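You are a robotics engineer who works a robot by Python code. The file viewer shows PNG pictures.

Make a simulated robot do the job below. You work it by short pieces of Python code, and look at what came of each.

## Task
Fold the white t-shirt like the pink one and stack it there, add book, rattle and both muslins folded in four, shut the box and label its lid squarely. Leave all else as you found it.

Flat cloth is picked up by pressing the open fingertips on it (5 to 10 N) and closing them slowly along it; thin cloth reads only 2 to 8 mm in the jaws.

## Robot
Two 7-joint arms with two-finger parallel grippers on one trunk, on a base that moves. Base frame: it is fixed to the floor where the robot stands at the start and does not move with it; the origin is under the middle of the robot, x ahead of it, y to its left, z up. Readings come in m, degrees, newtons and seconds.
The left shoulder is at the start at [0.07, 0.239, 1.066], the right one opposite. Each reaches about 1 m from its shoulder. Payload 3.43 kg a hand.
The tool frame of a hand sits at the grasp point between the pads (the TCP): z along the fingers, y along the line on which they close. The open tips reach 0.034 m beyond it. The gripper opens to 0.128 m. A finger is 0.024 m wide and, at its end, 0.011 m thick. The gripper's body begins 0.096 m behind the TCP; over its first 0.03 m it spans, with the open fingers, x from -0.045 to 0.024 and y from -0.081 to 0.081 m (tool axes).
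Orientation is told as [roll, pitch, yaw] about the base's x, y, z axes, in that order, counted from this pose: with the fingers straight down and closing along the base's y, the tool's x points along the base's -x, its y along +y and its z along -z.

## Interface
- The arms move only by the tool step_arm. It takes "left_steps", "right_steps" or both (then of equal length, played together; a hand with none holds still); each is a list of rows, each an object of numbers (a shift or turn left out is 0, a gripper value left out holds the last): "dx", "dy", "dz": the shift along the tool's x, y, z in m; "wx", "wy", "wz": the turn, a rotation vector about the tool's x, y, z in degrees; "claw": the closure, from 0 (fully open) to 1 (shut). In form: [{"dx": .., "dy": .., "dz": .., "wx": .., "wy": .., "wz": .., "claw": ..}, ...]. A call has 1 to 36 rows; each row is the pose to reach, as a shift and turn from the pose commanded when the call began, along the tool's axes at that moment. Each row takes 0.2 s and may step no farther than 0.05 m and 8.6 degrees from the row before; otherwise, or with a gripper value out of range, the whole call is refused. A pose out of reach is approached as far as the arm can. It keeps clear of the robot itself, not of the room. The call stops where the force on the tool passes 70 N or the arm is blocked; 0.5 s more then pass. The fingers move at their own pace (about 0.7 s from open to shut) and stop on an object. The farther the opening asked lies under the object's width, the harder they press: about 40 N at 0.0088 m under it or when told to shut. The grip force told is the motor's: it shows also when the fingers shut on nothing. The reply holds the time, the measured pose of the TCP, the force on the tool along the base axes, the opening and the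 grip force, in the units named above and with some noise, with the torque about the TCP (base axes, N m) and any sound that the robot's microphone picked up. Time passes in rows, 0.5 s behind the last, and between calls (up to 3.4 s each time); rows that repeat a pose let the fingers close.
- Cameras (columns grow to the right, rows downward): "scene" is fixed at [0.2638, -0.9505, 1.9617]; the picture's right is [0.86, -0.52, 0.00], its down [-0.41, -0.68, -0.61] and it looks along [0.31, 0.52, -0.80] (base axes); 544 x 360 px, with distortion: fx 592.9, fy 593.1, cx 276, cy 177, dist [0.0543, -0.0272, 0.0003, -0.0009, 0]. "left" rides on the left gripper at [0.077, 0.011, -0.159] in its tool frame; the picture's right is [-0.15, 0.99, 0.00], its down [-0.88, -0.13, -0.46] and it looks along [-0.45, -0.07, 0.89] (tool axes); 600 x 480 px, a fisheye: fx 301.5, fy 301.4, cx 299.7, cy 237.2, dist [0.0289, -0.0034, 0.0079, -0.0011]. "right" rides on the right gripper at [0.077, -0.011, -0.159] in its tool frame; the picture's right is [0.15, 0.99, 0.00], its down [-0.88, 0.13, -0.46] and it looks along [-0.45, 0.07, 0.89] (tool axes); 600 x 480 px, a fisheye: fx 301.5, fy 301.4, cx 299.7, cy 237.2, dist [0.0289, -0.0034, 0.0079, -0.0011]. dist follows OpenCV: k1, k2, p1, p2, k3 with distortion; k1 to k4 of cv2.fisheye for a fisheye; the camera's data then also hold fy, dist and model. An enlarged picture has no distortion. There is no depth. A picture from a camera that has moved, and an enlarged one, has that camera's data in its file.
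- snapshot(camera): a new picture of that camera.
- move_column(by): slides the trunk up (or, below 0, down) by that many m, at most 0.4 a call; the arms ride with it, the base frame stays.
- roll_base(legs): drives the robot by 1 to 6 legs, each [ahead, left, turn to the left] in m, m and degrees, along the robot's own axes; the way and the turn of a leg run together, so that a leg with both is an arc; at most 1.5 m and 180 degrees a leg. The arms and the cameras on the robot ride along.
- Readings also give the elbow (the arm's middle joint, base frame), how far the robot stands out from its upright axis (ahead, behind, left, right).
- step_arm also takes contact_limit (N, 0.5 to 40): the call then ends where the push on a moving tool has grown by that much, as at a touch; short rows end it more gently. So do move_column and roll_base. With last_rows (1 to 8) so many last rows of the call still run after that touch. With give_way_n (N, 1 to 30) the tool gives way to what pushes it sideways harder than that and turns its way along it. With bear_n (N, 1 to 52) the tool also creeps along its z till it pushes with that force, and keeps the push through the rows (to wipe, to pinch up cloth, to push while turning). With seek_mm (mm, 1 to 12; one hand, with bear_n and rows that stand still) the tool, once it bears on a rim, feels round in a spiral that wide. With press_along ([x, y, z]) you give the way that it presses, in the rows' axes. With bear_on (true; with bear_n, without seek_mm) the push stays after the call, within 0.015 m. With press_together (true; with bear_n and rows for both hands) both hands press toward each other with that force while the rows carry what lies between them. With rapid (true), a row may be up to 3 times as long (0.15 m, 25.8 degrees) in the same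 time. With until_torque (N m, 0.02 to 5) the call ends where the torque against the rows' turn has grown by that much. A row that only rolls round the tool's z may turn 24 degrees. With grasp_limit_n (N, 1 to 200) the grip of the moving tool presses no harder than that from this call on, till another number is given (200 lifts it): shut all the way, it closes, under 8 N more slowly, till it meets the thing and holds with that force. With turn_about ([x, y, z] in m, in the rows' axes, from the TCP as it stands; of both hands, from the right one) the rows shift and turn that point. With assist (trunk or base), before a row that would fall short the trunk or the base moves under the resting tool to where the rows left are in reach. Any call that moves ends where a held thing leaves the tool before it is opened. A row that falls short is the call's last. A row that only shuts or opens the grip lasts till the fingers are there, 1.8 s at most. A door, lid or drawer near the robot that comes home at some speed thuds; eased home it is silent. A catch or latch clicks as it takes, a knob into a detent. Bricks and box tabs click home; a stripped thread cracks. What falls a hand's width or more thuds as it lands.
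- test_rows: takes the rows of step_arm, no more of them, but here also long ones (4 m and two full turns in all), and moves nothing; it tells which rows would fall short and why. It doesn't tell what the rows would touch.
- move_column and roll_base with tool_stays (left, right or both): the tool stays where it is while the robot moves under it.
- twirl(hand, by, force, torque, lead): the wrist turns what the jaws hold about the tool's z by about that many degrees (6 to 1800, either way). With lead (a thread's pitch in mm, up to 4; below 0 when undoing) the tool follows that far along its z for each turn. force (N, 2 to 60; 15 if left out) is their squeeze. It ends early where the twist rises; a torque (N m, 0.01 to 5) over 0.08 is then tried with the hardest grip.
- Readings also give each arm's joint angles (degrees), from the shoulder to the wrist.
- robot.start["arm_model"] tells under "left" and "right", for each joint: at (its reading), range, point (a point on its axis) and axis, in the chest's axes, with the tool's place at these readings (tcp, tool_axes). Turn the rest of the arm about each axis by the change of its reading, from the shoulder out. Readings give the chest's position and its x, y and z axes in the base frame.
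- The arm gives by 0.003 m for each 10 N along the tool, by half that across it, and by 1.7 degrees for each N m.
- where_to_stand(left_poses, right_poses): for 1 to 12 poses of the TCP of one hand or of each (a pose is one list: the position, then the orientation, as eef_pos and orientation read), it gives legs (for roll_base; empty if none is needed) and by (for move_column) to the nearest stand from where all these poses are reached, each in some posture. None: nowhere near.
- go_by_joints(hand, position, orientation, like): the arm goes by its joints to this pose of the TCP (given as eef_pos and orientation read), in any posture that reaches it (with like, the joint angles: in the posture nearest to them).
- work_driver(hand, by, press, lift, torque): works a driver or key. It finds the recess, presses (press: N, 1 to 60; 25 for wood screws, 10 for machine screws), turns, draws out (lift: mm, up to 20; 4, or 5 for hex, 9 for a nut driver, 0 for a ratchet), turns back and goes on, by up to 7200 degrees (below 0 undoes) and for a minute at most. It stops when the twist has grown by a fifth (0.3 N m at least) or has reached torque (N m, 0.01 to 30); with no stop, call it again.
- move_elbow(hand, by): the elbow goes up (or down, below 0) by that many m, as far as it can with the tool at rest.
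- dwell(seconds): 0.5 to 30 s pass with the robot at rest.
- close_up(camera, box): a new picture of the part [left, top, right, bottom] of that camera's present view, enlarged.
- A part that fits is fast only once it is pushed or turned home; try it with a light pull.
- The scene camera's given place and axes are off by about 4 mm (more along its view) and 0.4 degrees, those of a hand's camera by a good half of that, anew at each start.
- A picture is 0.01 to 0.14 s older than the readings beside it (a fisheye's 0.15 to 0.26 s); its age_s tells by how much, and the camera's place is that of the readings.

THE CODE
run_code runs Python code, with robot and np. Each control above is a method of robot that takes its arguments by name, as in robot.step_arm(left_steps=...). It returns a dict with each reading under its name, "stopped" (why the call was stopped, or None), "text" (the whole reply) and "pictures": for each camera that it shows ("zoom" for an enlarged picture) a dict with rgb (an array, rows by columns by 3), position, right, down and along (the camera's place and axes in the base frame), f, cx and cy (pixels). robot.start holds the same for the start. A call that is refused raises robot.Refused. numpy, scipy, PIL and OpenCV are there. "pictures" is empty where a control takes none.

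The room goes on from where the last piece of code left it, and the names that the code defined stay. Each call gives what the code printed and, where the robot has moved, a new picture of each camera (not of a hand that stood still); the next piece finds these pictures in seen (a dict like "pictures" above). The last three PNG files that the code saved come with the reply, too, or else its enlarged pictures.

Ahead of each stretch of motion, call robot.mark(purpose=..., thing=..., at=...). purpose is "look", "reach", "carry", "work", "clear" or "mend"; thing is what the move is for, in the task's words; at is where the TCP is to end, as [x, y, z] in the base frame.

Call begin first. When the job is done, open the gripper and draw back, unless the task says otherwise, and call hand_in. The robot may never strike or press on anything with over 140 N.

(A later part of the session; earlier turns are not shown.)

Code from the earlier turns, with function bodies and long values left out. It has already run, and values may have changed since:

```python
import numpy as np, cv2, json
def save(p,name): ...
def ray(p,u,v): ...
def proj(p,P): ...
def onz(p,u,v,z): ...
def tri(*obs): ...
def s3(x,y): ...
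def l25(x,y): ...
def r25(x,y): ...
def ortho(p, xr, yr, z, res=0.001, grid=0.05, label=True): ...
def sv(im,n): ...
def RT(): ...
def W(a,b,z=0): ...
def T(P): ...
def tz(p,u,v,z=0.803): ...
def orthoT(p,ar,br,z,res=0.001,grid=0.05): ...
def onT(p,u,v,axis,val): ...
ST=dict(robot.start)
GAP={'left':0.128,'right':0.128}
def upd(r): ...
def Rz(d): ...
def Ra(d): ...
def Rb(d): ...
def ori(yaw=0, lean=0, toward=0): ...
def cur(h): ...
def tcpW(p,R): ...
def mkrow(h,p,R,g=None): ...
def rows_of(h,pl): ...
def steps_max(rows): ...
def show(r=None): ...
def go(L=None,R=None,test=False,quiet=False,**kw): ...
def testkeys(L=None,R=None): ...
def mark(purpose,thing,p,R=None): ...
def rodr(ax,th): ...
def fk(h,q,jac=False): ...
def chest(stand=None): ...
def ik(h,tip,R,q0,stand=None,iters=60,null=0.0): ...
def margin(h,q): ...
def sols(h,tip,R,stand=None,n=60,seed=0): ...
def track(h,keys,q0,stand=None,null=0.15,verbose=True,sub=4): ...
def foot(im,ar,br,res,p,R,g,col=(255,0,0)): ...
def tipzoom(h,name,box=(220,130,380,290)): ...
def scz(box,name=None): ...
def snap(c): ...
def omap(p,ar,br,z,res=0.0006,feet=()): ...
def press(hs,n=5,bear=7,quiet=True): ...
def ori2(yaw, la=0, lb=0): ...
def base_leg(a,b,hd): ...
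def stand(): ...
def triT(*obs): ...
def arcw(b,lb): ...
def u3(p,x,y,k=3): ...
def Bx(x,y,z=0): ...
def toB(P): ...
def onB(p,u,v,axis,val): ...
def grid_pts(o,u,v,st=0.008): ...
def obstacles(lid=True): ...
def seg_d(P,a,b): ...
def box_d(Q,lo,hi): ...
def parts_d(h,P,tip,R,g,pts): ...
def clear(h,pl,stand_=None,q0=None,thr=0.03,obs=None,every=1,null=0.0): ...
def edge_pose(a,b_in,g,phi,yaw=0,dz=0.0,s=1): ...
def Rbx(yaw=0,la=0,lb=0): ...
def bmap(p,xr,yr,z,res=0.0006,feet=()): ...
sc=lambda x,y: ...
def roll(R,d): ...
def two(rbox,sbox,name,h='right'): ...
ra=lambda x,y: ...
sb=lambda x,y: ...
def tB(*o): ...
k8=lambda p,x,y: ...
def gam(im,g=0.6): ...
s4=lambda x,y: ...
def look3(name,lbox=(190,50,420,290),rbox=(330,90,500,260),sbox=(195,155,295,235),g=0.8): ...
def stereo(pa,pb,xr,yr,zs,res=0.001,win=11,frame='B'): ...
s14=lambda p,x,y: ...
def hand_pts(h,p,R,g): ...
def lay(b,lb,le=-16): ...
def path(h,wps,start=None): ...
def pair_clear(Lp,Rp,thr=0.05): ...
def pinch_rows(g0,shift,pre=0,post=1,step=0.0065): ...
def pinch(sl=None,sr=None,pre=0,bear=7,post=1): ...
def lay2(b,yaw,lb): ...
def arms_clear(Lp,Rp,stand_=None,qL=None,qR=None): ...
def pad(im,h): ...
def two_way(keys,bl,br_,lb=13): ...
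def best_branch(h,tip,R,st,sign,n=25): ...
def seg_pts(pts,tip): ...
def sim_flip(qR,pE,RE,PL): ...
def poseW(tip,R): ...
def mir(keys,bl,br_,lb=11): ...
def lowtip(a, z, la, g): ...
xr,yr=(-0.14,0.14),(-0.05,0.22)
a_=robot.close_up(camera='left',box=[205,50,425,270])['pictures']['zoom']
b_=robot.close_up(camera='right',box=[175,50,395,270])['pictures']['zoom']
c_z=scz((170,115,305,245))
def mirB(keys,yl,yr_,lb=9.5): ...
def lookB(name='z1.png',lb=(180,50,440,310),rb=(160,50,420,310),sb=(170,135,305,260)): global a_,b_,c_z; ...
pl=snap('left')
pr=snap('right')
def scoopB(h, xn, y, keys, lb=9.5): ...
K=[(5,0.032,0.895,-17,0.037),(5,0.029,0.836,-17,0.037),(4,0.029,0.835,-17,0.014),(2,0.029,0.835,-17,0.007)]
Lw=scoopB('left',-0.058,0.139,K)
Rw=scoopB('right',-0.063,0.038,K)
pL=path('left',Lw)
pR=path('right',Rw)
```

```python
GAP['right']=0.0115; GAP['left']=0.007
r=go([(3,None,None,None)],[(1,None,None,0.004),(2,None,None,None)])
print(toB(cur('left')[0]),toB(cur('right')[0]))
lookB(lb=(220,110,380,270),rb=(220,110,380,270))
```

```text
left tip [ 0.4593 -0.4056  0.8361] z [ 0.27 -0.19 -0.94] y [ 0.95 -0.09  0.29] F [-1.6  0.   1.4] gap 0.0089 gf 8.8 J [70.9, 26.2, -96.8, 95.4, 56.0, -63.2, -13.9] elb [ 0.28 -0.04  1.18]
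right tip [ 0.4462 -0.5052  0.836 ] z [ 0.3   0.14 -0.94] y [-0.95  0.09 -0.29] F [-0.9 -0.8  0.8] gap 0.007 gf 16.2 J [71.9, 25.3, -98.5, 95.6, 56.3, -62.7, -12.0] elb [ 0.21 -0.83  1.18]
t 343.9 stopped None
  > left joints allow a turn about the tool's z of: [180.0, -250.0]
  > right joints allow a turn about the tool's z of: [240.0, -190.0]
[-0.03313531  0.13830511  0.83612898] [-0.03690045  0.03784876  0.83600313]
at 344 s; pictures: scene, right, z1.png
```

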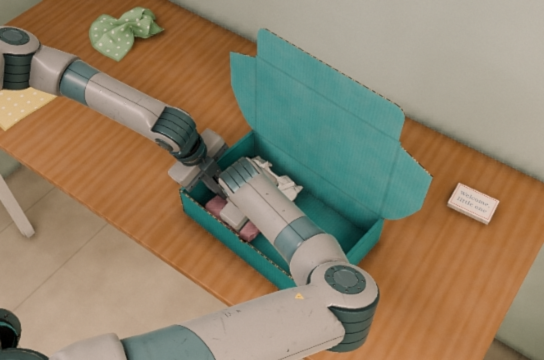

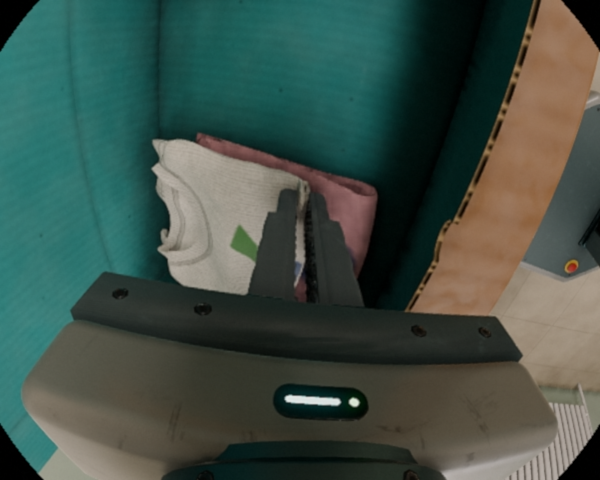

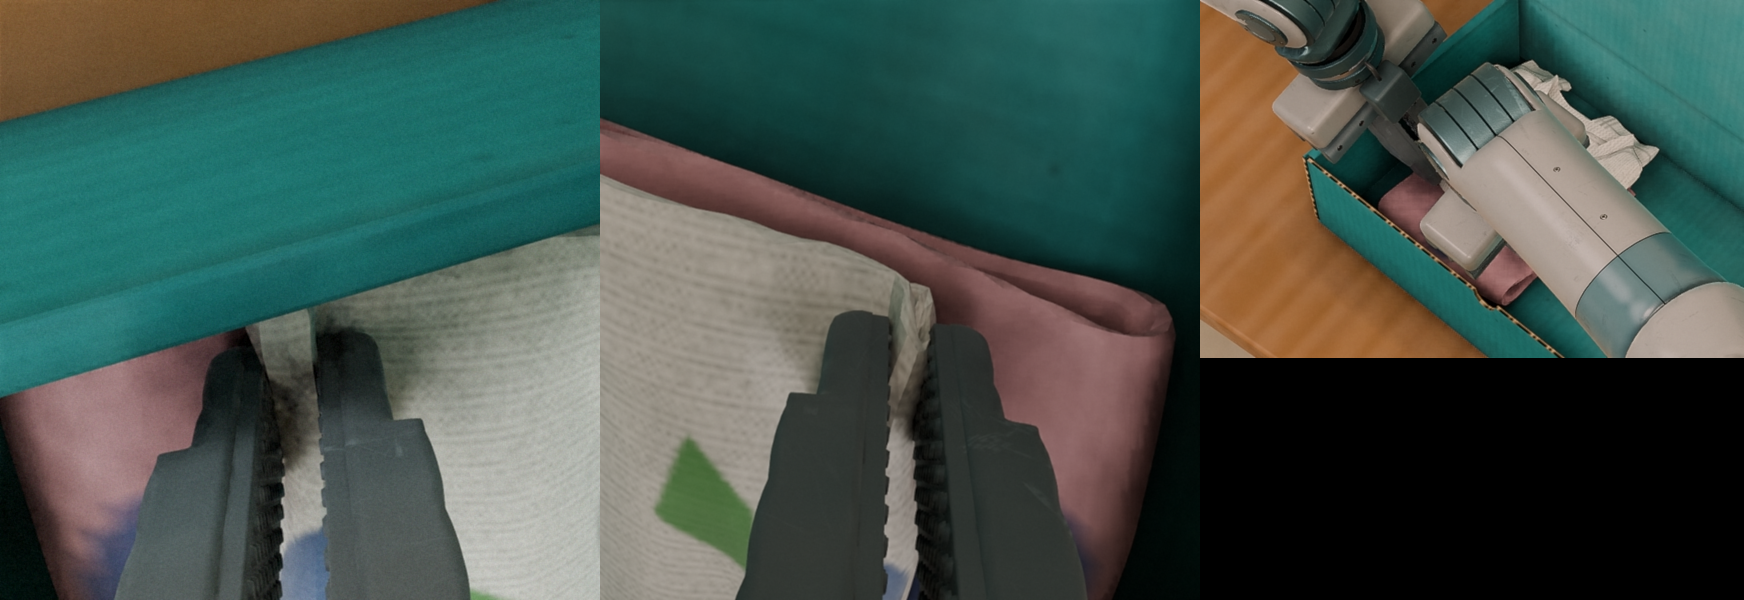

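```python
lookB(lb=(190,70,450,330),rb=(150,60,410,320))
print('neck L',tB((a_,567,288),(b_,60,445)),'neck R',tB((a_,523,441),(b_,40,272)),'leaf',tB((a_,372,510),(b_,231,398)))
print('hem R',tB((b_,37,213),(c_z,458,149)))
```

```text
neck L (array([0.097, 0.124, 0.842]), [0.0018, 0.0018]) neck R (array([0.096, 0.038, 0.836]), [0.0013, 0.0013]) leaf (array([0.002, 0.053, 0.855]), [0.0022, 0.0022])
hem R (array([0.113, 0.025, 0.812]), [0.0004, 0.0004])
at 344 s; pictures: z1.png
```

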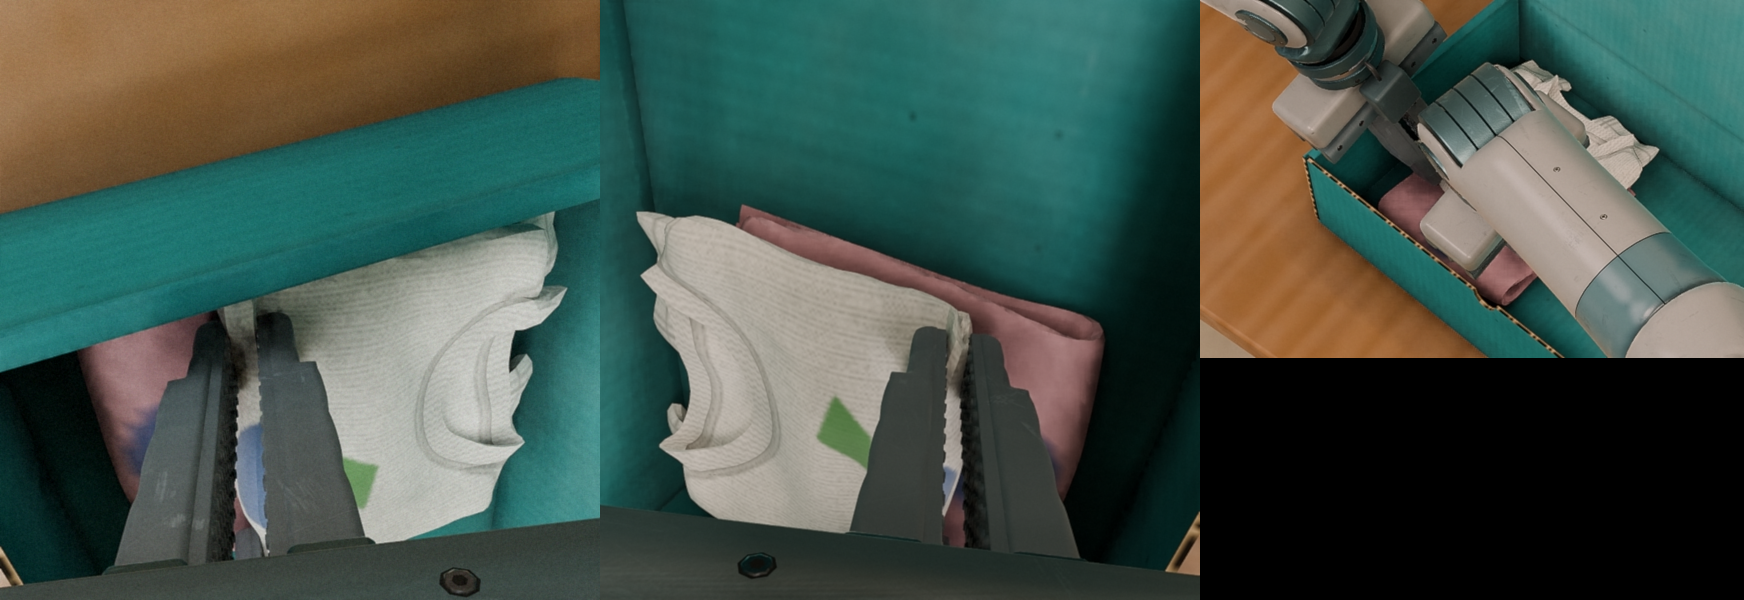

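```python
def LRB(keys,lb=9.5,yl=0.137,yr_=0.036):
    L=[(n,Bx(xl,yl,z),Rbx(-90,la,lb),g) for n,xl,xr_,z,la,g in keys]
    R=[(n,Bx(xr_,yr_,z),Rbx(90,la,-lb),g) for n,xl,xr_,z,la,g in keys]
    return L,R
Lw,Rw=LRB([(3,-0.040,-0.043,0.849,-14,None),(5,-0.075,-0.076,0.848,-5,None),(3,-0.082,-0.083,0.835,-2,None)])
pL=path('left',Lw); pR=path('right',Rw); clear('left',pL,thr=0.02); clear('right',pR,thr=0.02); arms_clear(pL,pR)
mark('mend','white t-shirt',Lw[-1][1],Lw[-1][2])
r=go(Lw,Rw)
lookB(lb=(220,60,480,320),rb=(120,60,380,320))
```

```text
left ikerr 0.0001 margin(deg,joint,row) (47, 6, 11) qend [ 71.  25. -95.  91.  74. -68. -22.] elb [ 0.29 -0.05  1.18] | {'walls-fing': (0.014, 11)}
right ikerr 0.0001 margin(deg,joint,row) (48, 2, 11) qend [ 72.  25. -97.  91.  75. -67. -21.] elb [ 0.22 -0.83  1.19] | {'walls-fing': (0.014, 11)}
arm-arm (0.014, 'Lhand', 'block', 1)
left tip [ 0.4107 -0.4025  0.8364] z [ 0.02 -0.17 -0.99] y [ 0.99 -0.09  0.04] F [-0.6 -0.4  5.1] gap 0.0089 gf 8.4 J [71.2, 25.3, -94.6, 92.3, 73.4, -68.7, -21.1] elb [ 0.28 -0.05  1.18]
right tip [ 0.4004 -0.5026  0.8357] z [ 0.06  0.16 -0.99] y [-0.99  0.09 -0.04] F [ 0.3 -0.3  3.5] gap 0.007 gf 14.8 J [72.1, 24.9, -96.3, 92.6, 73.6, -67.4, -20.0] elb [ 0.22 -0.83  1.19]
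t 346.6 stopped None
  > left joints allow a turn about the tool's z of: [150.0, -240.0]
  > right joints allow a turn about the tool's z of: [200.0, -150.0]
at 347 s; pictures: scene, right, left, z1.png
```

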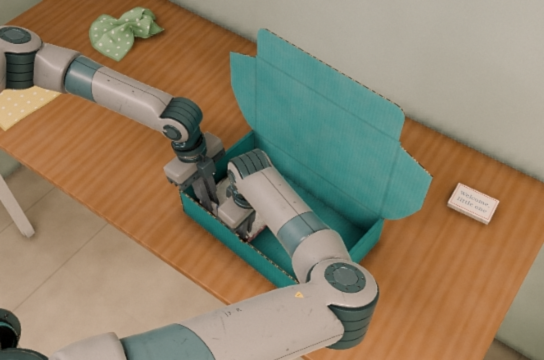

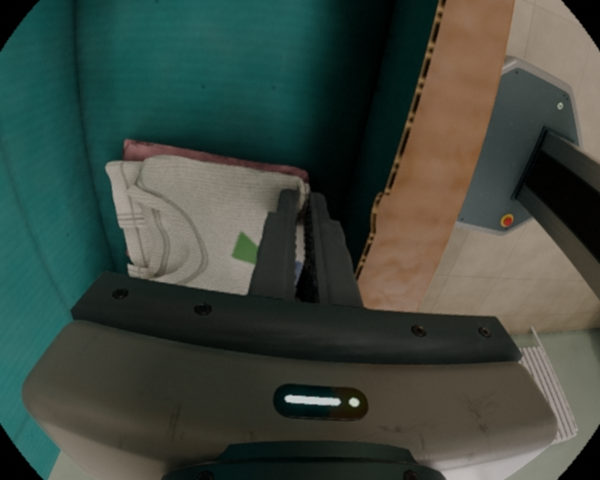

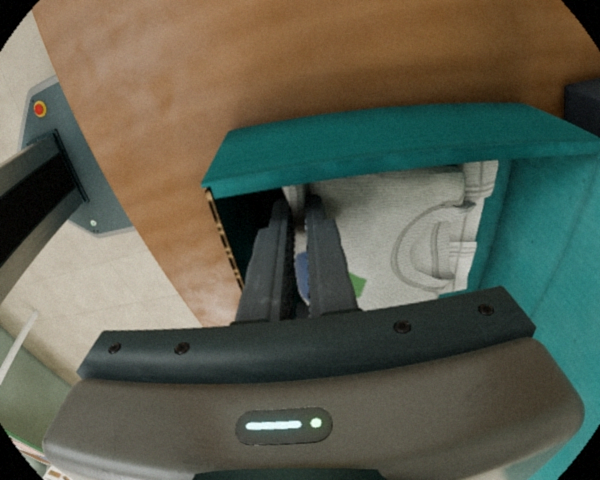

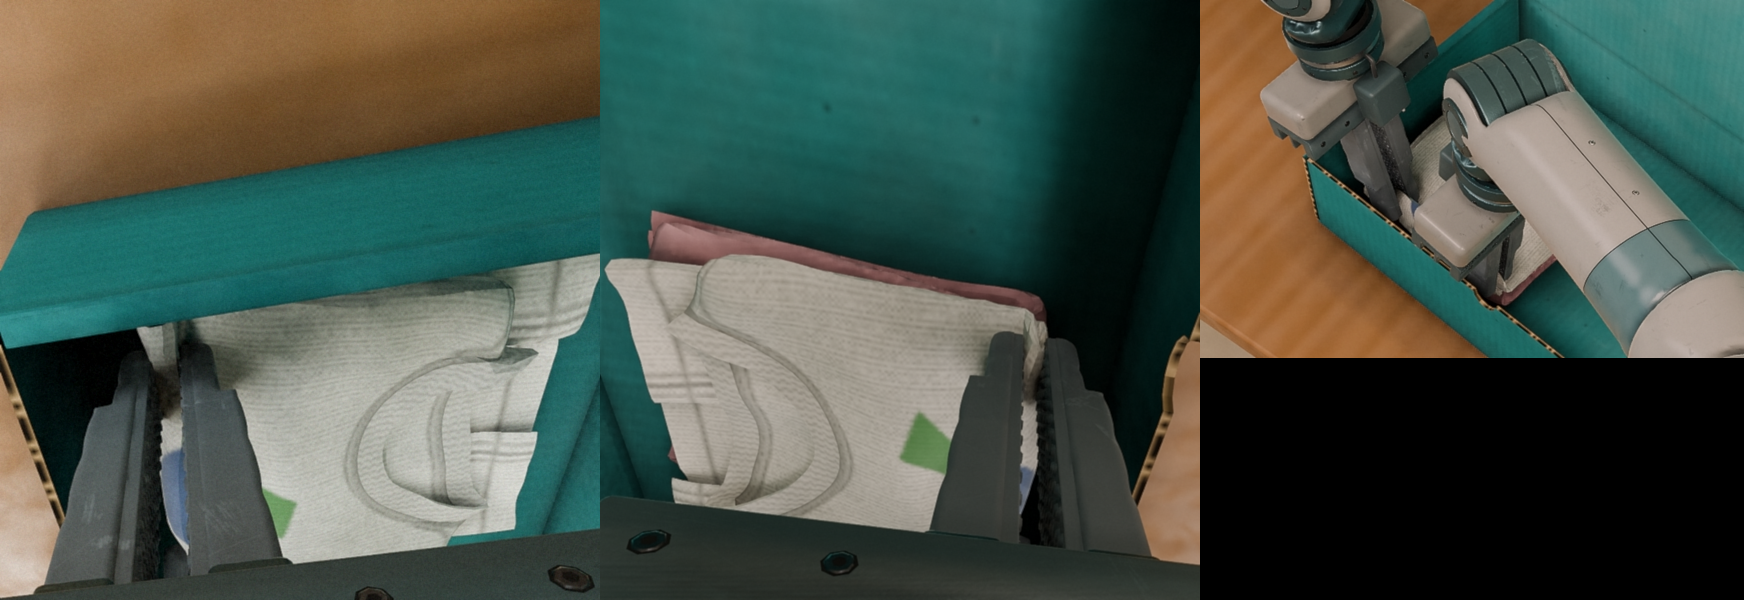

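```python
GAP['left']=0.0089; GAP['right']=0.007
pL0=toB(cur('left')[0]); pR0=toB(cur('right')[0])
def nearfix(keys):
    L=[(n,Bx(pL0[0]+(g-0.0089)/2,pL0[1],z),Rbx(-90,la,9.5),g) for n,z,la,g in keys]
    R=[(n,Bx(pR0[0]+(g-0.007)/2,pR0[1],z),Rbx(90,la,-9.5),g) for n,z,la,g in keys]
    return L,R
r=go(*nearfix([(2,0.8375,-2,0.015),(3,0.8365,-1,0.027)]))
lookB(lb=(220,60,480,320),rb=(120,60,380,320))
```

```text
left tip [ 0.4194 -0.4034  0.8348] z [ 0.   -0.17 -0.99] y [ 1.   -0.1   0.02] F [-1.8  0.   1.4] gap 0.0266 gf 0.1 J [71.2, 24.5, -94.1, 89.4, 75.4, -69.0, -23.7] elb [ 0.29 -0.05  1.18]
right tip [ 0.4102 -0.504   0.8347] z [ 0.02  0.16 -0.99] y [-1.    0.1  -0.01] F [-1.  -1.4  0.7] gap 0.027 gf 0.0 J [72.3, 23.6, -95.6, 88.5, 76.7, -68.4, -23.2] elb [ 0.22 -0.82  1.19]
t 348.5 stopped None
  > left joints allow a turn about the tool's z of: [150.0, -240.0]
  > right joints allow a turn about the tool's z of: [200.0, -150.0]
at 349 s; pictures: scene, right, left, z1.png
```

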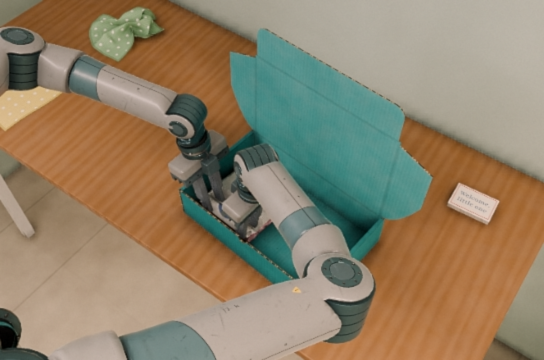

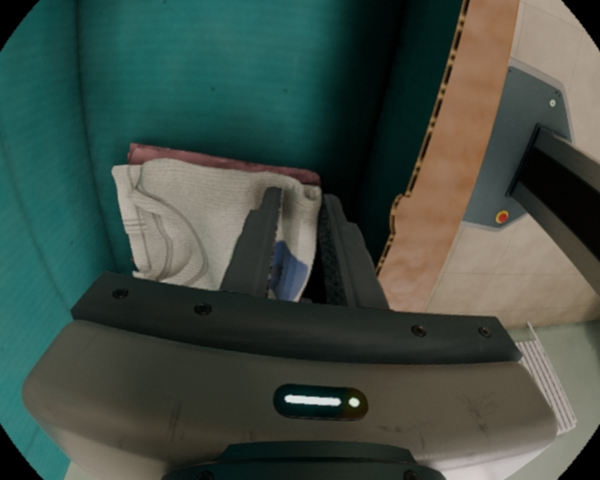

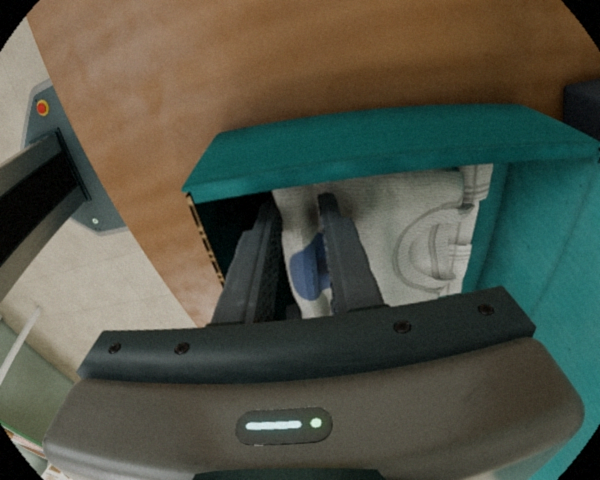

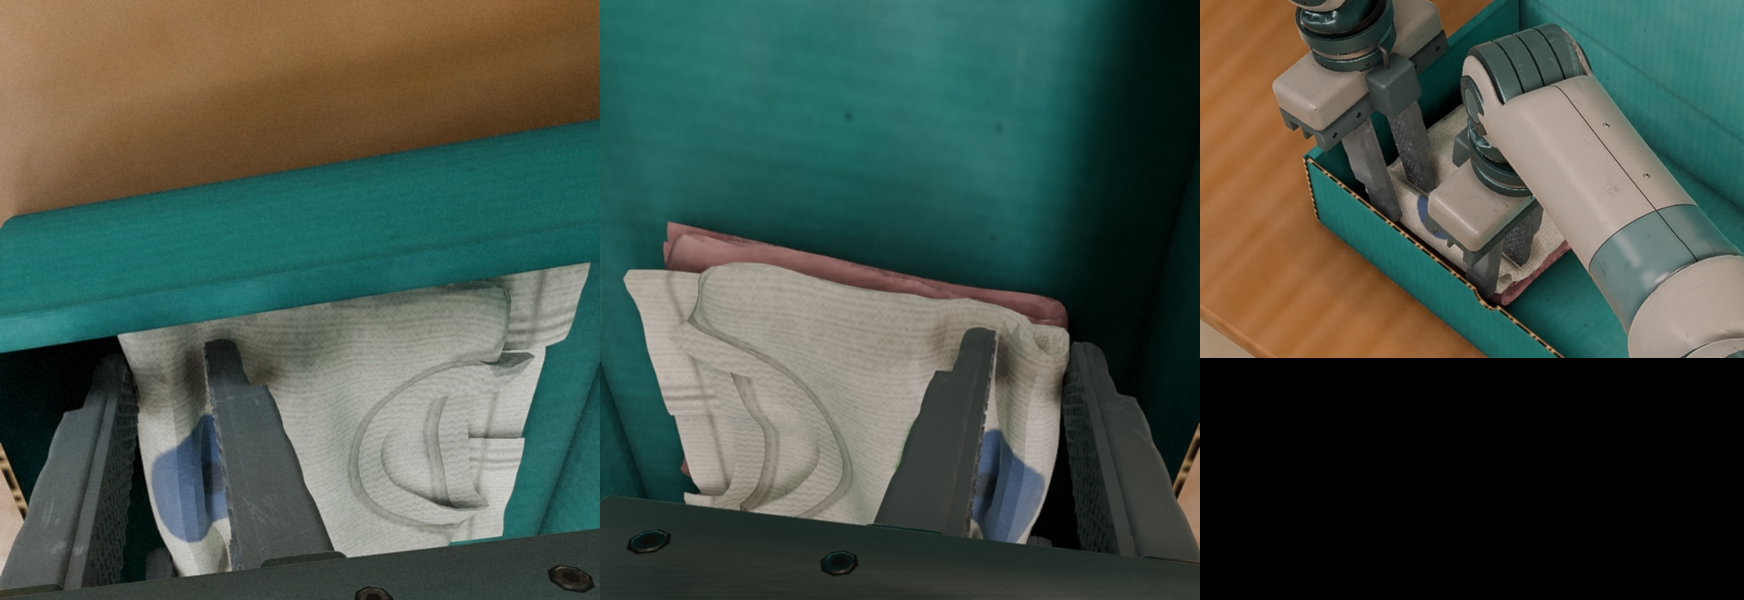

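```python
print('neck R',tB((a_,486,507),(b_,82,320)),'hem R flap',tB((a_,524,438),(b_,85,497)))
print('hemR',onB(b_,28,270,2,0.823),'hemL',onB(a_,589,264,2,0.823),'neckL',onB(a_,532,356,2,0.84),'neckR',onB(b_,82,320,2,0.838),'pink',onB(b_,68,222,2,0.808),'pink front',onB(b_,462,305,2,0.817))
pl=snap('left'); pr=snap('right')
sv(np.hstack([bmap(pl,xr,yr,0.83,0.0004),bmap(pr,xr,yr,0.83,0.0004)]),'o1.png')
```

```text
neck R (array([0.057, 0.038, 0.832]), [0.0042, 0.0042]) hem R flap (array([0.051, 0.1  , 0.858]), [0.0001, 0.0001])
hemR [0.0732 0.0246 0.823 ] hemL [0.0825 0.1478 0.823 ] neckL [0.0588 0.1232 0.84  ] neckR [0.0483 0.0331 0.838 ] pink [0.064  0.0105 0.808 ] pink front [-0.0835  0.0159  0.817 ]
at 349 s; pictures: o1.png
```

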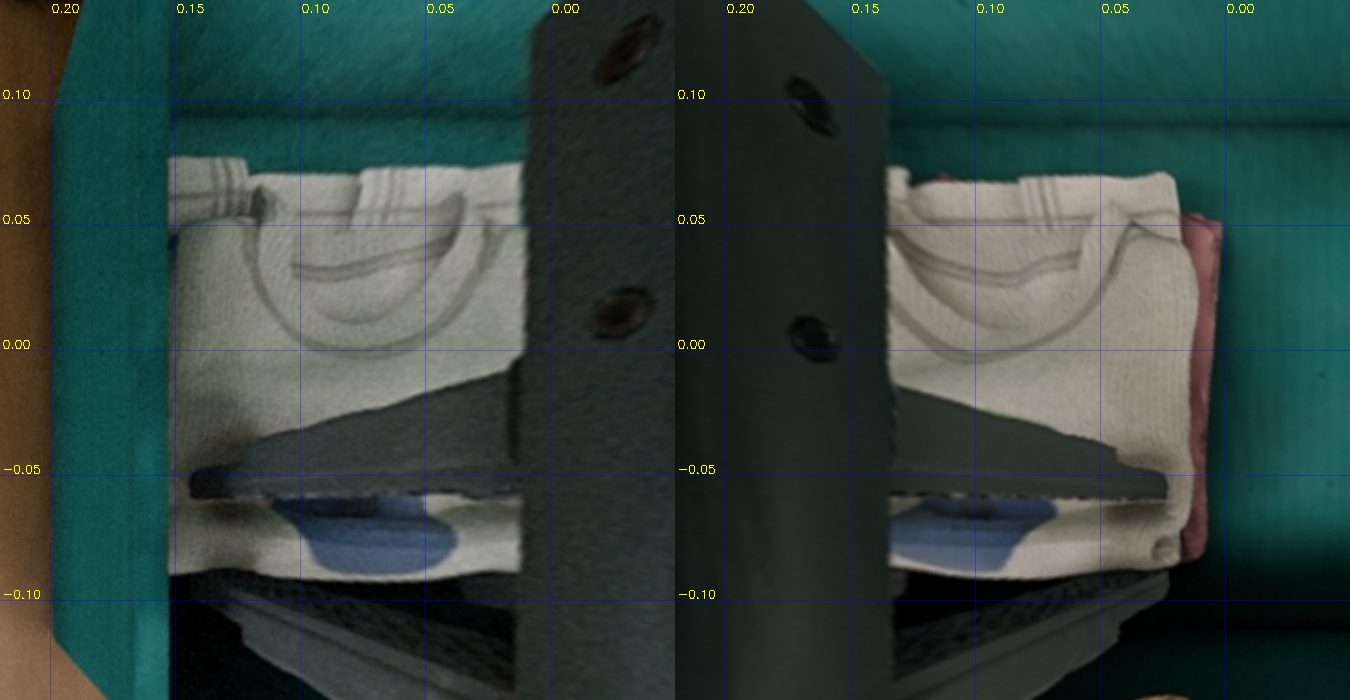

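```python
r=go(*nearfix([(5,0.8355,-1,0.049)]))
pl=snap('left'); pr=snap('right')
sv(np.hstack([bmap(pl,xr,yr,0.83,0.0004),bmap(pr,xr,yr,0.83,0.0004)]),'o1.png')
lookB(lb=(220,60,480,320),rb=(120,60,380,320))
```

```text
left tip [ 0.4306 -0.4037  0.8357] z [ 0.   -0.17 -0.99] y [ 1.   -0.09  0.02] F [-1.9  0.4  1.3] gap 0.0485 gf 0.1 J [71.3, 23.9, -93.6, 87.1, 76.3, -69.1, -25.2] elb [ 0.29 -0.06  1.18]
right tip [ 0.4207 -0.5043  0.8356] z [ 0.04  0.16 -0.99] y [-1.    0.09 -0.02] F [-1.6 -0.7  0.6] gap 0.0488 gf 0.0 J [72.3, 23.3, -95.3, 87.3, 76.4, -67.9, -24.3] elb [ 0.22 -0.82  1.19]
t 350.4 stopped None
  > left joints allow a turn about the tool's z of: [140.0, -250.0]
  > right joints allow a turn about the tool's z of: [200.0, -140.0]
at 351 s; pictures: scene, right, left, o1.png, z1.png
```

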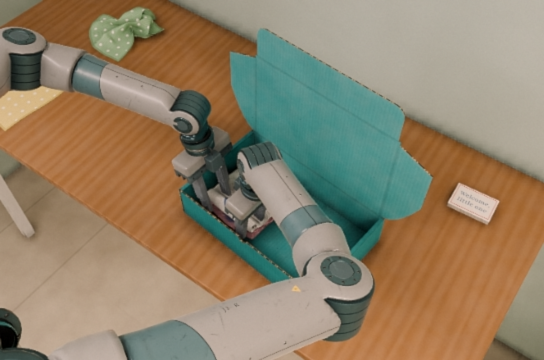

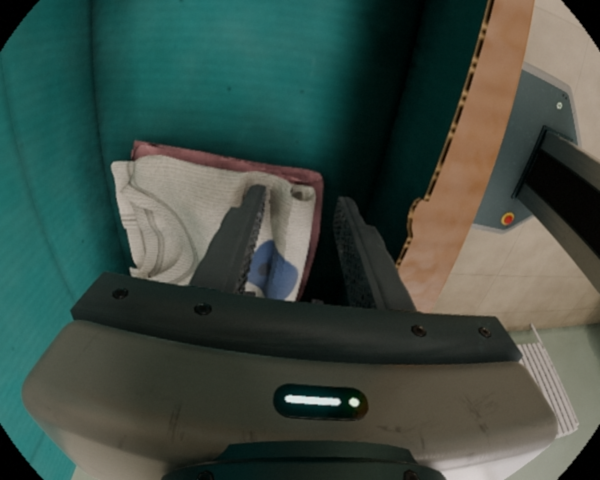

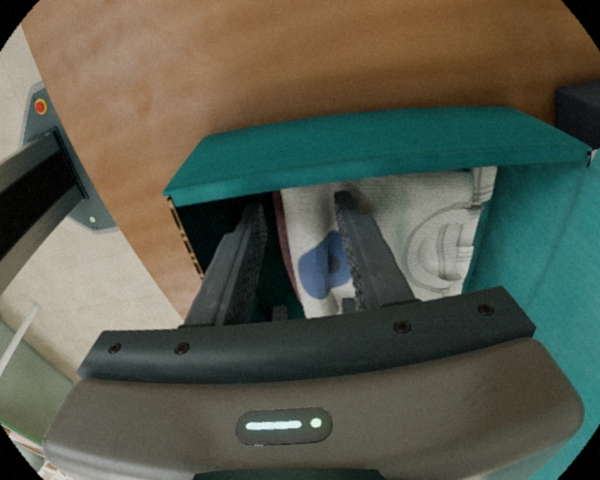

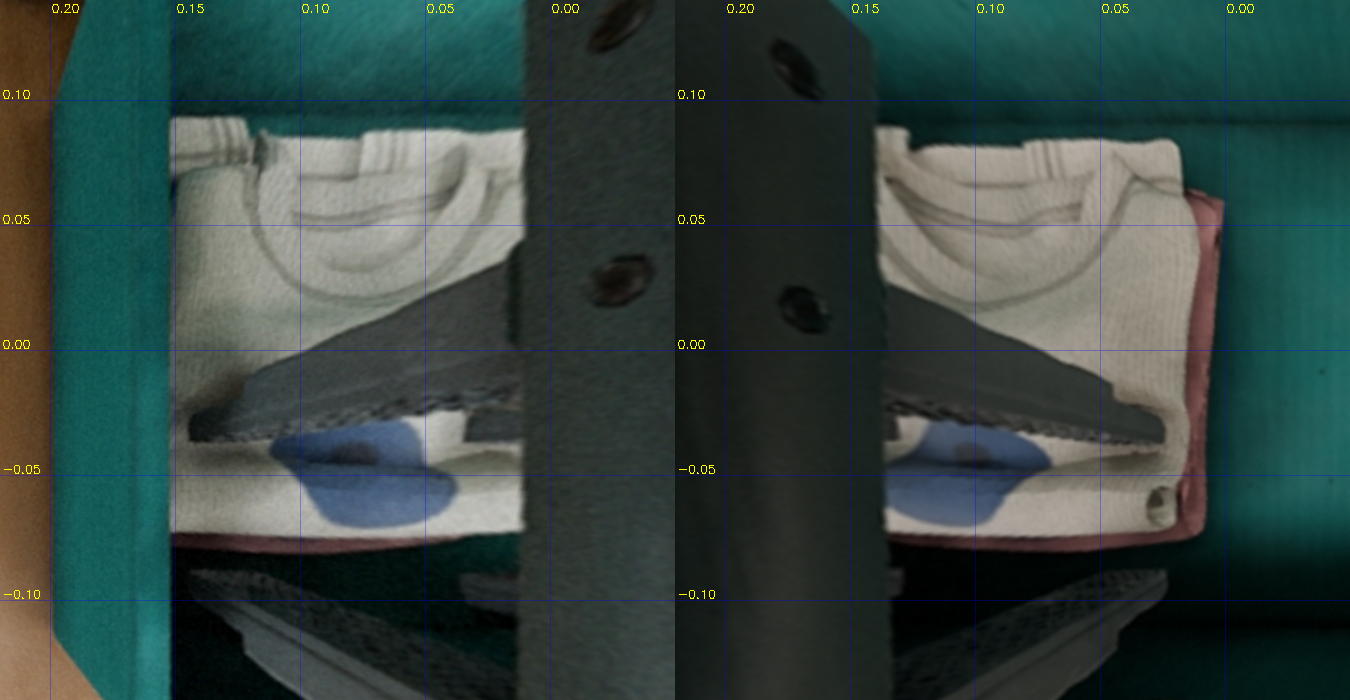

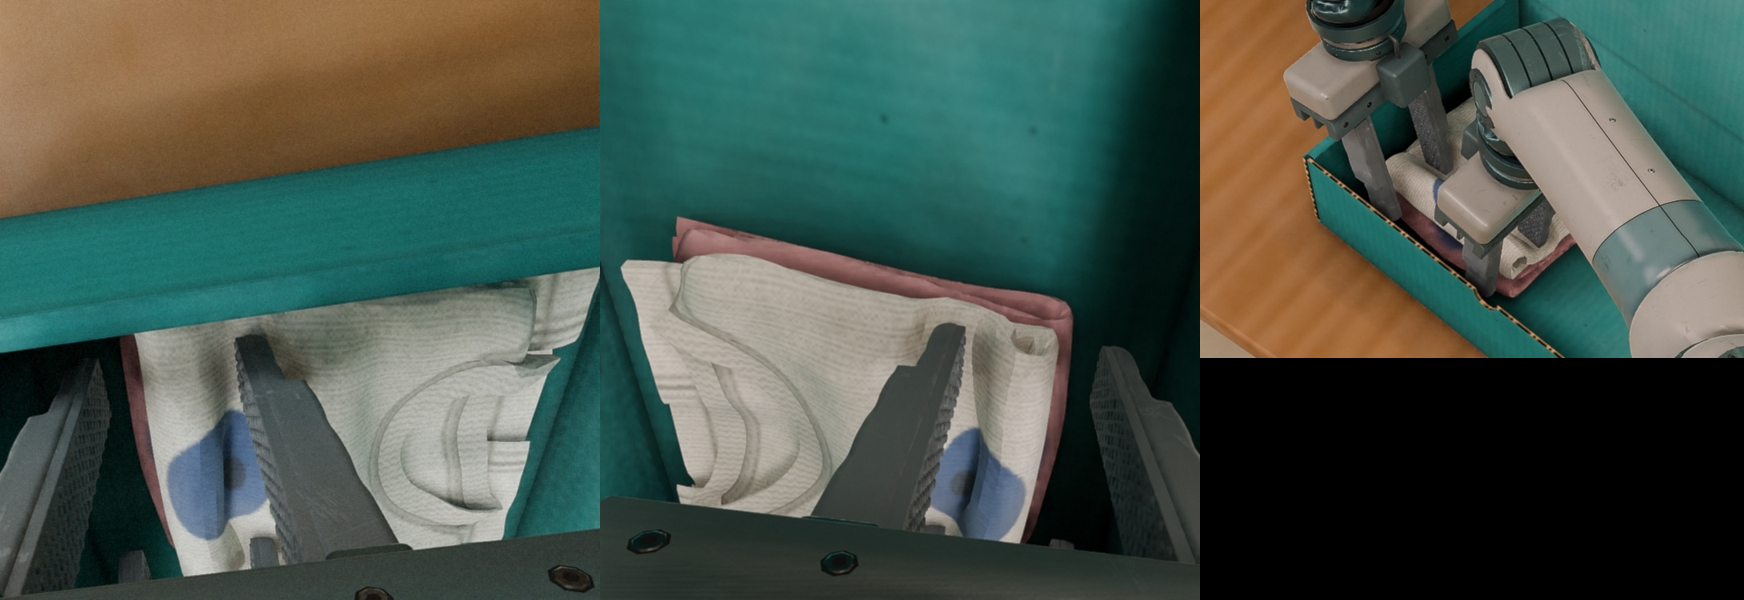

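```python
mark('work','white t-shirt',Bx(-0.04,0.135,0.825),Rbx(-90,0,9.5))
Lw,Rw=LRB([(3,-0.056,-0.056,0.866,-1,0.049),(2,-0.036,-0.036,0.866,0,0.049),(4,-0.037,-0.037,0.833,0,0.049)],yl=0.138,yr_=0.037)
r=go(Lw,Rw,quiet=True)
r=press(['left','right'],n=5,bear=8,quiet=False)
Lw,Rw=LRB([(4,-0.037,-0.037,0.88,0,0.049)],yl=0.138,yr_=0.037)
r=go(Lw,Rw,quiet=True)
pl=snap('left'); pr=snap('right')
sv(np.hstack([bmap(pl,xr,yr,0.835,0.0004),bmap(pr,xr,yr,0.835,0.0004)]),'o1.png')
lookB(lb=(200,60,460,320),rb=(140,60,400,320))
```

```text
left tip [ 0.4563 -0.4065  0.834 ] z [-0.01 -0.16 -0.99] y [ 1.  -0.1  0. ] F [-1.   0.5  7.6] gap 0.0485 gf 0.1 J [71.6, 21.4, -93.0, 79.6, 79.3, -69.3, -31.2] elb [ 0.29 -0.08  1.18]
right tip [ 0.4462 -0.5055  0.8324] z [ 0.01  0.17 -0.99] y [-1.    0.09  0.  ] F [ 0.  -1.4  7.2] gap 0.0488 gf 0.2 J [72.2, 20.7, -94.3, 79.2, 80.2, -68.2, -30.6] elb [ 0.23 -0.8   1.19]
t 354.4 stopped None
  > left joints allow a turn about the tool's z of: [140.0, -210.0]
  > right joints allow a turn about the tool's z of: [210.0, -140.0]
at 356 s; pictures: scene, right, left, o1.png, z1.png
```

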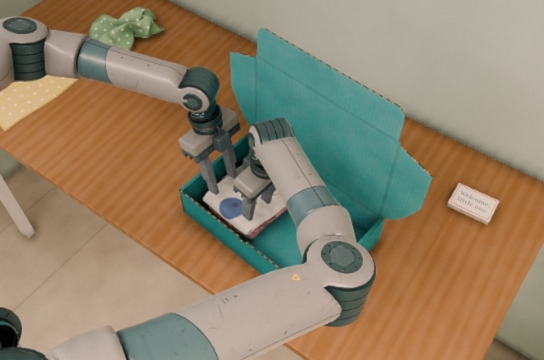

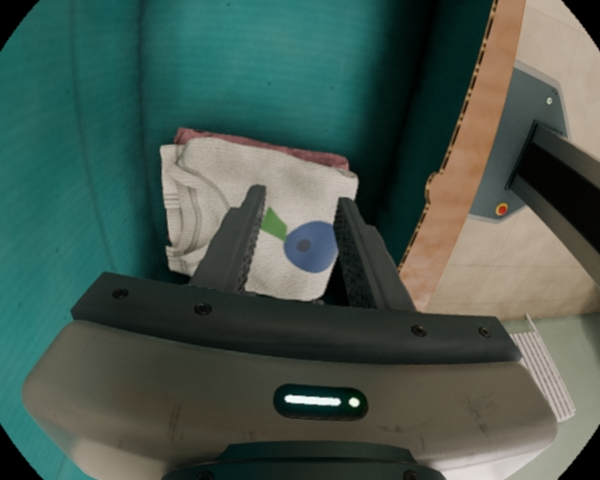

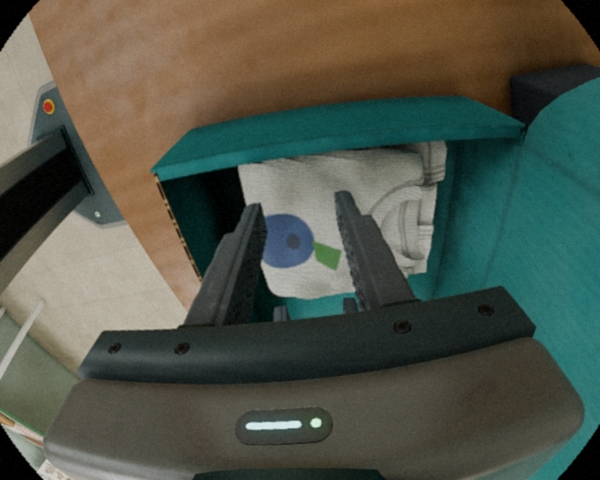

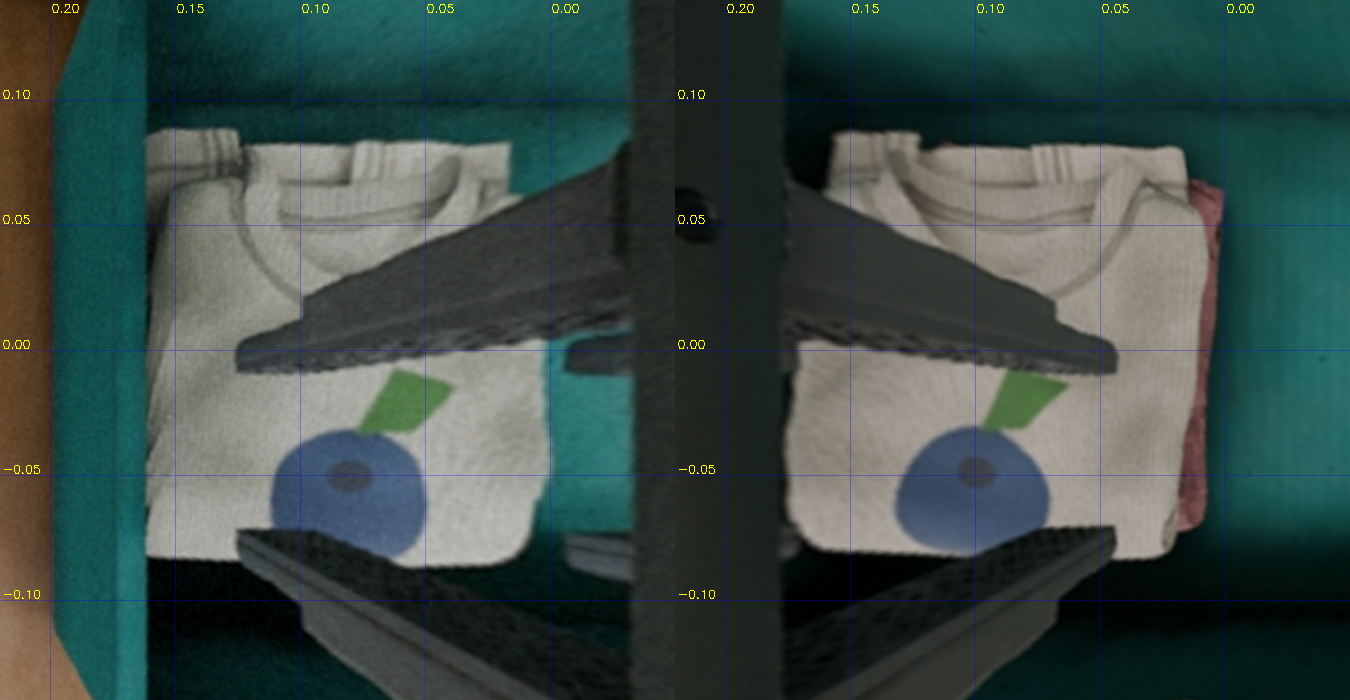

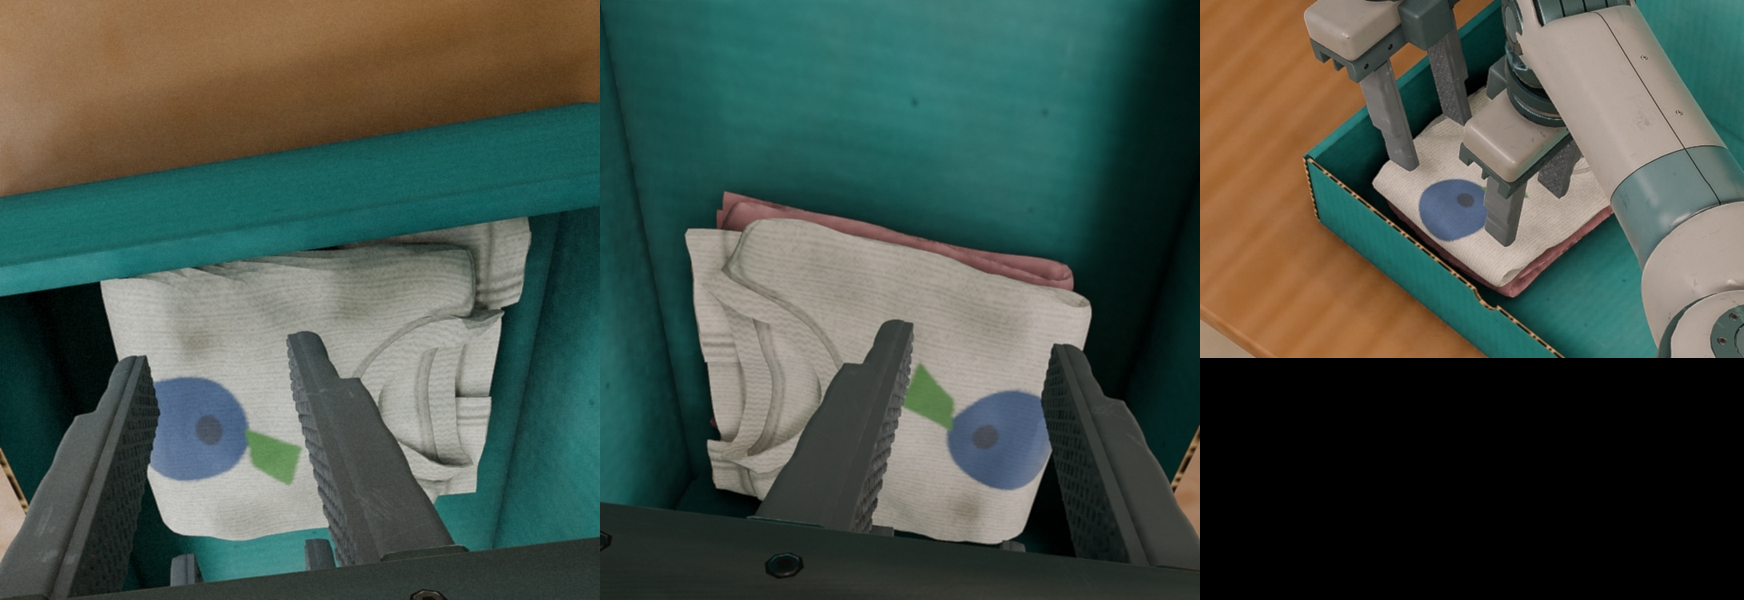

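```python
print('berry',tB((a_,209,430),(b_,385,436),(c_z,265,200)),'leaf',tB((a_,293,484),(b_,319,365)),'leaf base',tB((a_,248,431),(b_,354,429)))
print('neckline',tB((a_,474,463),(b_,122,273)),'hem',tB((a_,476,492),(b_,86,230)))
zb=scz((420,160,530,240),'z2.png')
ps=snap('scene'); save(ps,'s0.png')
import os; fs=sorted(os.listdir('/workdir/runs/start0')); print(len(fs), fs[:6], fs[-6:])
```

```text
berry (array([-0.048,  0.09 ,  0.849]), [0.0004, 0.0013, 0.0014]) leaf (array([-0.014,  0.054,  0.852]), [0.0008, 0.0008]) leaf base (array([-0.032,  0.087,  0.849]), [0.0011, 0.0011])
neckline (array([0.075, 0.036, 0.833]), [0.0056, 0.0056]) hem (array([0.081, 0.018, 0.837]), [0.0017, 0.0017])
36 ['.link', '.mark', '.new', '.shown', 'l.png', 'now.json'] ['s1.png', 's2.png', 'scene3.png', 'z1.png', 'z2.png', 'z3.png']
at 356 s; pictures: z2.png, s0.png
```

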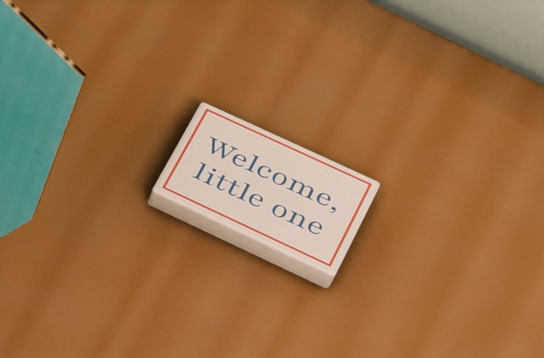

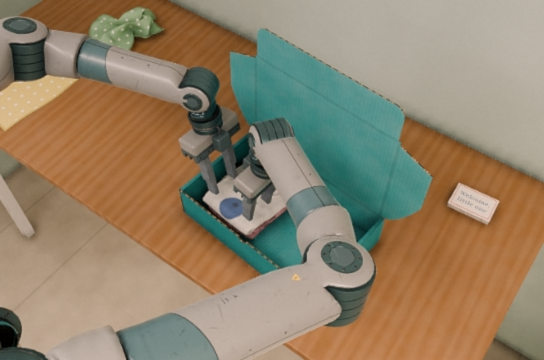

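```python
zz=scz((400,200,544,360),'z1.png')
print([tz(ps,u,v,0.80) for u,v in((544,232),(510,295),(480,358),(350,358),(544,178))])
print([tz(zb,u,v,0.816) for u,v in((203,101),(381,183),(333,271),(150,190))])
```

```text
[array([ 0.8206, -1.045 ,  0.8   ]), array([ 0.6259, -1.0446,  0.8   ]), array([ 0.4614, -1.0501,  0.8   ]), array([ 0.3089, -0.8426,  0.8   ]), array([ 0.9707, -0.9883,  0.8   ])]
[array([ 0.824 , -0.8308,  0.816 ]), array([ 0.8295, -0.9297,  0.816 ]), array([ 0.7632, -0.932 ,  0.816 ]), array([ 0.7543, -0.8337,  0.816 ])]
at 356 s; pictures: z1.png
```

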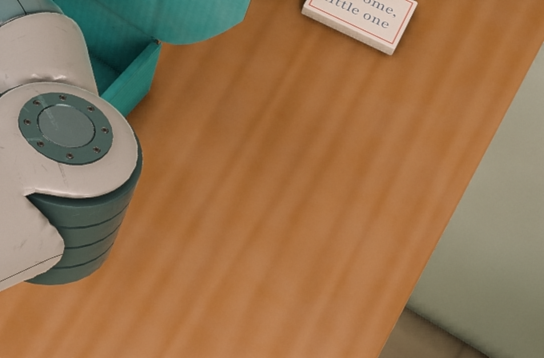

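```python
OB=obstacles()
def try_pose(h,tip,R,g,st,q0):
    q,e,pts=ik(h,tip,R,q0,st,iters=120)
    d={n+'-'+k:round(float(v.min()),3) for n,P in OB.items() for k,v in parts_d(h,P,tip,R,g,pts).items() if v.min()<0.05}
    return 'err %.3f m %d q %s elb %s %s'%(e,margin(h,q).min(),q.round(0),pts[3].round(2),d)
q0=ST['right_joint angles']
PS={'book':((0.793,-0.882,0.803),ori2(0,-15,0),0.125),'bookpl':(Bx(0.072,-0.066,0.806),Rbx(0,-15,0),0.116),'rattle':((0.745,-0.67,0.808),ori2(90,0,-35),0.05),'rattle25':((0.745,-0.67,0.808),ori2(90,0,-25),0.05),'ratpl':(Bx(0.02,-0.145,0.81),Rbx(0,-35,0),0.03)}
for st in [(0.0,-0.66,0,1.314),(0.05,-0.70,0,1.314),(0.03,-0.70,12,1.314),(0.03,-0.70,12,1.24),(0.0,-0.72,20,1.26)]:
    print(st)
    for k,(p,R,g) in PS.items(): print('  ',k,try_pose('right',p,R,g,st,q0))
```

```text
(0.0, -0.66, 0, 1.314)
   book err 0.000 m 46 q [ 68.  24. -88.  58.  67. -62.  39.] elb [ 0.44 -1.04  1.17] {}
   bookpl err 0.000 m 26 q [ 59.  11. -90.  98.  44. -89.  93.] elb [ 0.43 -0.95  1.09] {'walls-fing': 0.035, 'lid-body': 0.038, 'lid-block': 0.021}
   rattle err 0.000 m 35 q [ 63.  12. -78.  41. 103. -61. -74.] elb [ 0.45 -0.96  1.13] {'lid-fore': 0.035}
   rattle25 err 0.000 m 32 q [ 66.  10. -83.  43.  95. -62. -64.] elb [ 0.46 -0.94  1.15] {'lid-fore': 0.012}
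   ratpl err 0.000 m 12 q [  42.   20.  -90.  120.    8. -103.   95.] elb [ 0.35 -1.02  1.01] {'walls-body': 0.013, 'walls-block': 0.041, 'walls-cam': 0.038, 'walls-fing': 0.002, 'walls-wrist': 0.032}
(0.05, -0.7, 0, 1.314)
   book err 0.000 m 49 q [ 66.  26. -88.  72.  60. -66.  52.] elb [ 0.48 -1.1   1.16] {}
   bookpl err 0.000 m 20 q [ 56.   6. -91. 100.  41. -94.  99.] elb [ 0.47 -0.95  1.08] {'walls-fing': 0.035, 'lid-body': 0.038, 'lid-block': 0.021, 'lid-fore': 0.025}
   rattle err 0.000 m 39 q [ 61.  16. -81.  59.  97. -55. -60.] elb [ 0.49 -1.03  1.12] {}
   rattle25 err 0.000 m 36 q [ 65.  13. -86.  60.  89. -59. -50.] elb [ 0.5  -1.    1.14] {'lid-fore': 0.048}
   ratpl err 0.000 m 5 q [  40.   14.  -93.  121.    5. -110.   99.] elb [ 0.39 -1.01  0.99] {'walls-body': 0.013, 'walls-block': 0.041, 'walls-cam': 0.038, 'walls-fing': 0.002, 'walls-wrist': 0.032}
(0.03, -0.7, 12, 1.314)
   book err 0.000 m 50 q [ 64.  42. -87.  80.  61. -64.  56.] elb [ 0.5  -1.11  1.17] {}
   bookpl err 0.000 m 20 q [ 56.  18. -88. 107.  42. -94. 104.] elb [ 0.5  -0.95  1.08] {'walls-fing': 0.035, 'lid-body': 0.038, 'lid-block': 0.021, 'lid-fore': 0.004}
   rattle err 0.000 m 55 q [ 60.  32. -80.  68.  98. -51. -55.] elb [ 0.51 -1.05  1.13] {}
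   rattle25 err 0.000 m 52 q [ 64.  29. -85.  69.  90. -56. -44.] elb [ 0.53 -1.02  1.15] {}
   ratpl err 0.000 m 2 q [  39.   23.  -89.  126.    6. -112.  105.] elb [ 0.42 -1.    1.  ] {'walls-body': 0.013, 'walls-block': 0.041, 'walls-cam': 0.038, 'walls-fing': 0.002, 'walls-wrist': 0.032}
(0.03, -0.7, 12, 1.24)
   book err 0.000 m 44 q [ 70.  45. -86.  86.  64. -70.  57.] elb [ 0.5  -1.13  1.14] {}
   bookpl err 0.000 m 15 q [ 63.  19. -87. 113.  50. -99. 108.] elb [ 0.53 -0.95  1.06] {'walls-fing': 0.035, 'lid-body': 0.038, 'lid-block': 0.021, 'lid-fore': -0.016}
   rattle err 0.000 m 58 q [ 65.  36. -80.  77.  97. -55. -48.] elb [ 0.52 -1.07  1.09] {}
   rattle25 err 0.000 m 54 q [ 70.  32. -84.  77.  90. -61. -39.] elb [ 0.54 -1.04  1.11] {}
   ratpl err 0.000 m 0 q [  62.   20. -105.  134.   28. -115.  128.] elb [ 0.52 -0.96  1.04] {'walls-body': 0.013, 'walls-block': 0.041, 'walls-cam': 0.038, 'walls-fing': 0.002, 'walls-wrist': 0.032, 'lid-fore': 0.044}
(0.0, -0.72, 20, 1.26)
   book err 0.000 m 47 q [ 68.  52. -86.  85.  64. -67.  58.] elb [ 0.51 -1.13  1.15] {}
   bookpl err 0.000 m 18 q [ 62.  26. -86. 111.  49. -96. 109.] elb [ 0.53 -0.95  1.07] {'walls-fing': 0.035, 'lid-body': 0.038, 'lid-block': 0.021, 'lid-fore': -0.015}
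   rattle err 0.000 m 63 q [ 63.  42. -79.  74.  99. -52. -50.] elb [ 0.52 -1.06  1.11] {}
   rattle25 err 0.000 m 57 q [ 68.  39. -84.  75.  92. -58. -40.] elb [ 0.54 -1.04  1.13] {}
   ratpl err 0.000 m 0 q [  54.   27.  -97.  131.   22. -115.  122.] elb [ 0.5  -0.97  1.03] {'walls-body': 0.013, 'walls-block': 0.041, 'walls-cam': 0.038, 'walls-fing': 0.002, 'walls-wrist': 0.032}
at 356 s; pictures: none, as the robot has not moved
```

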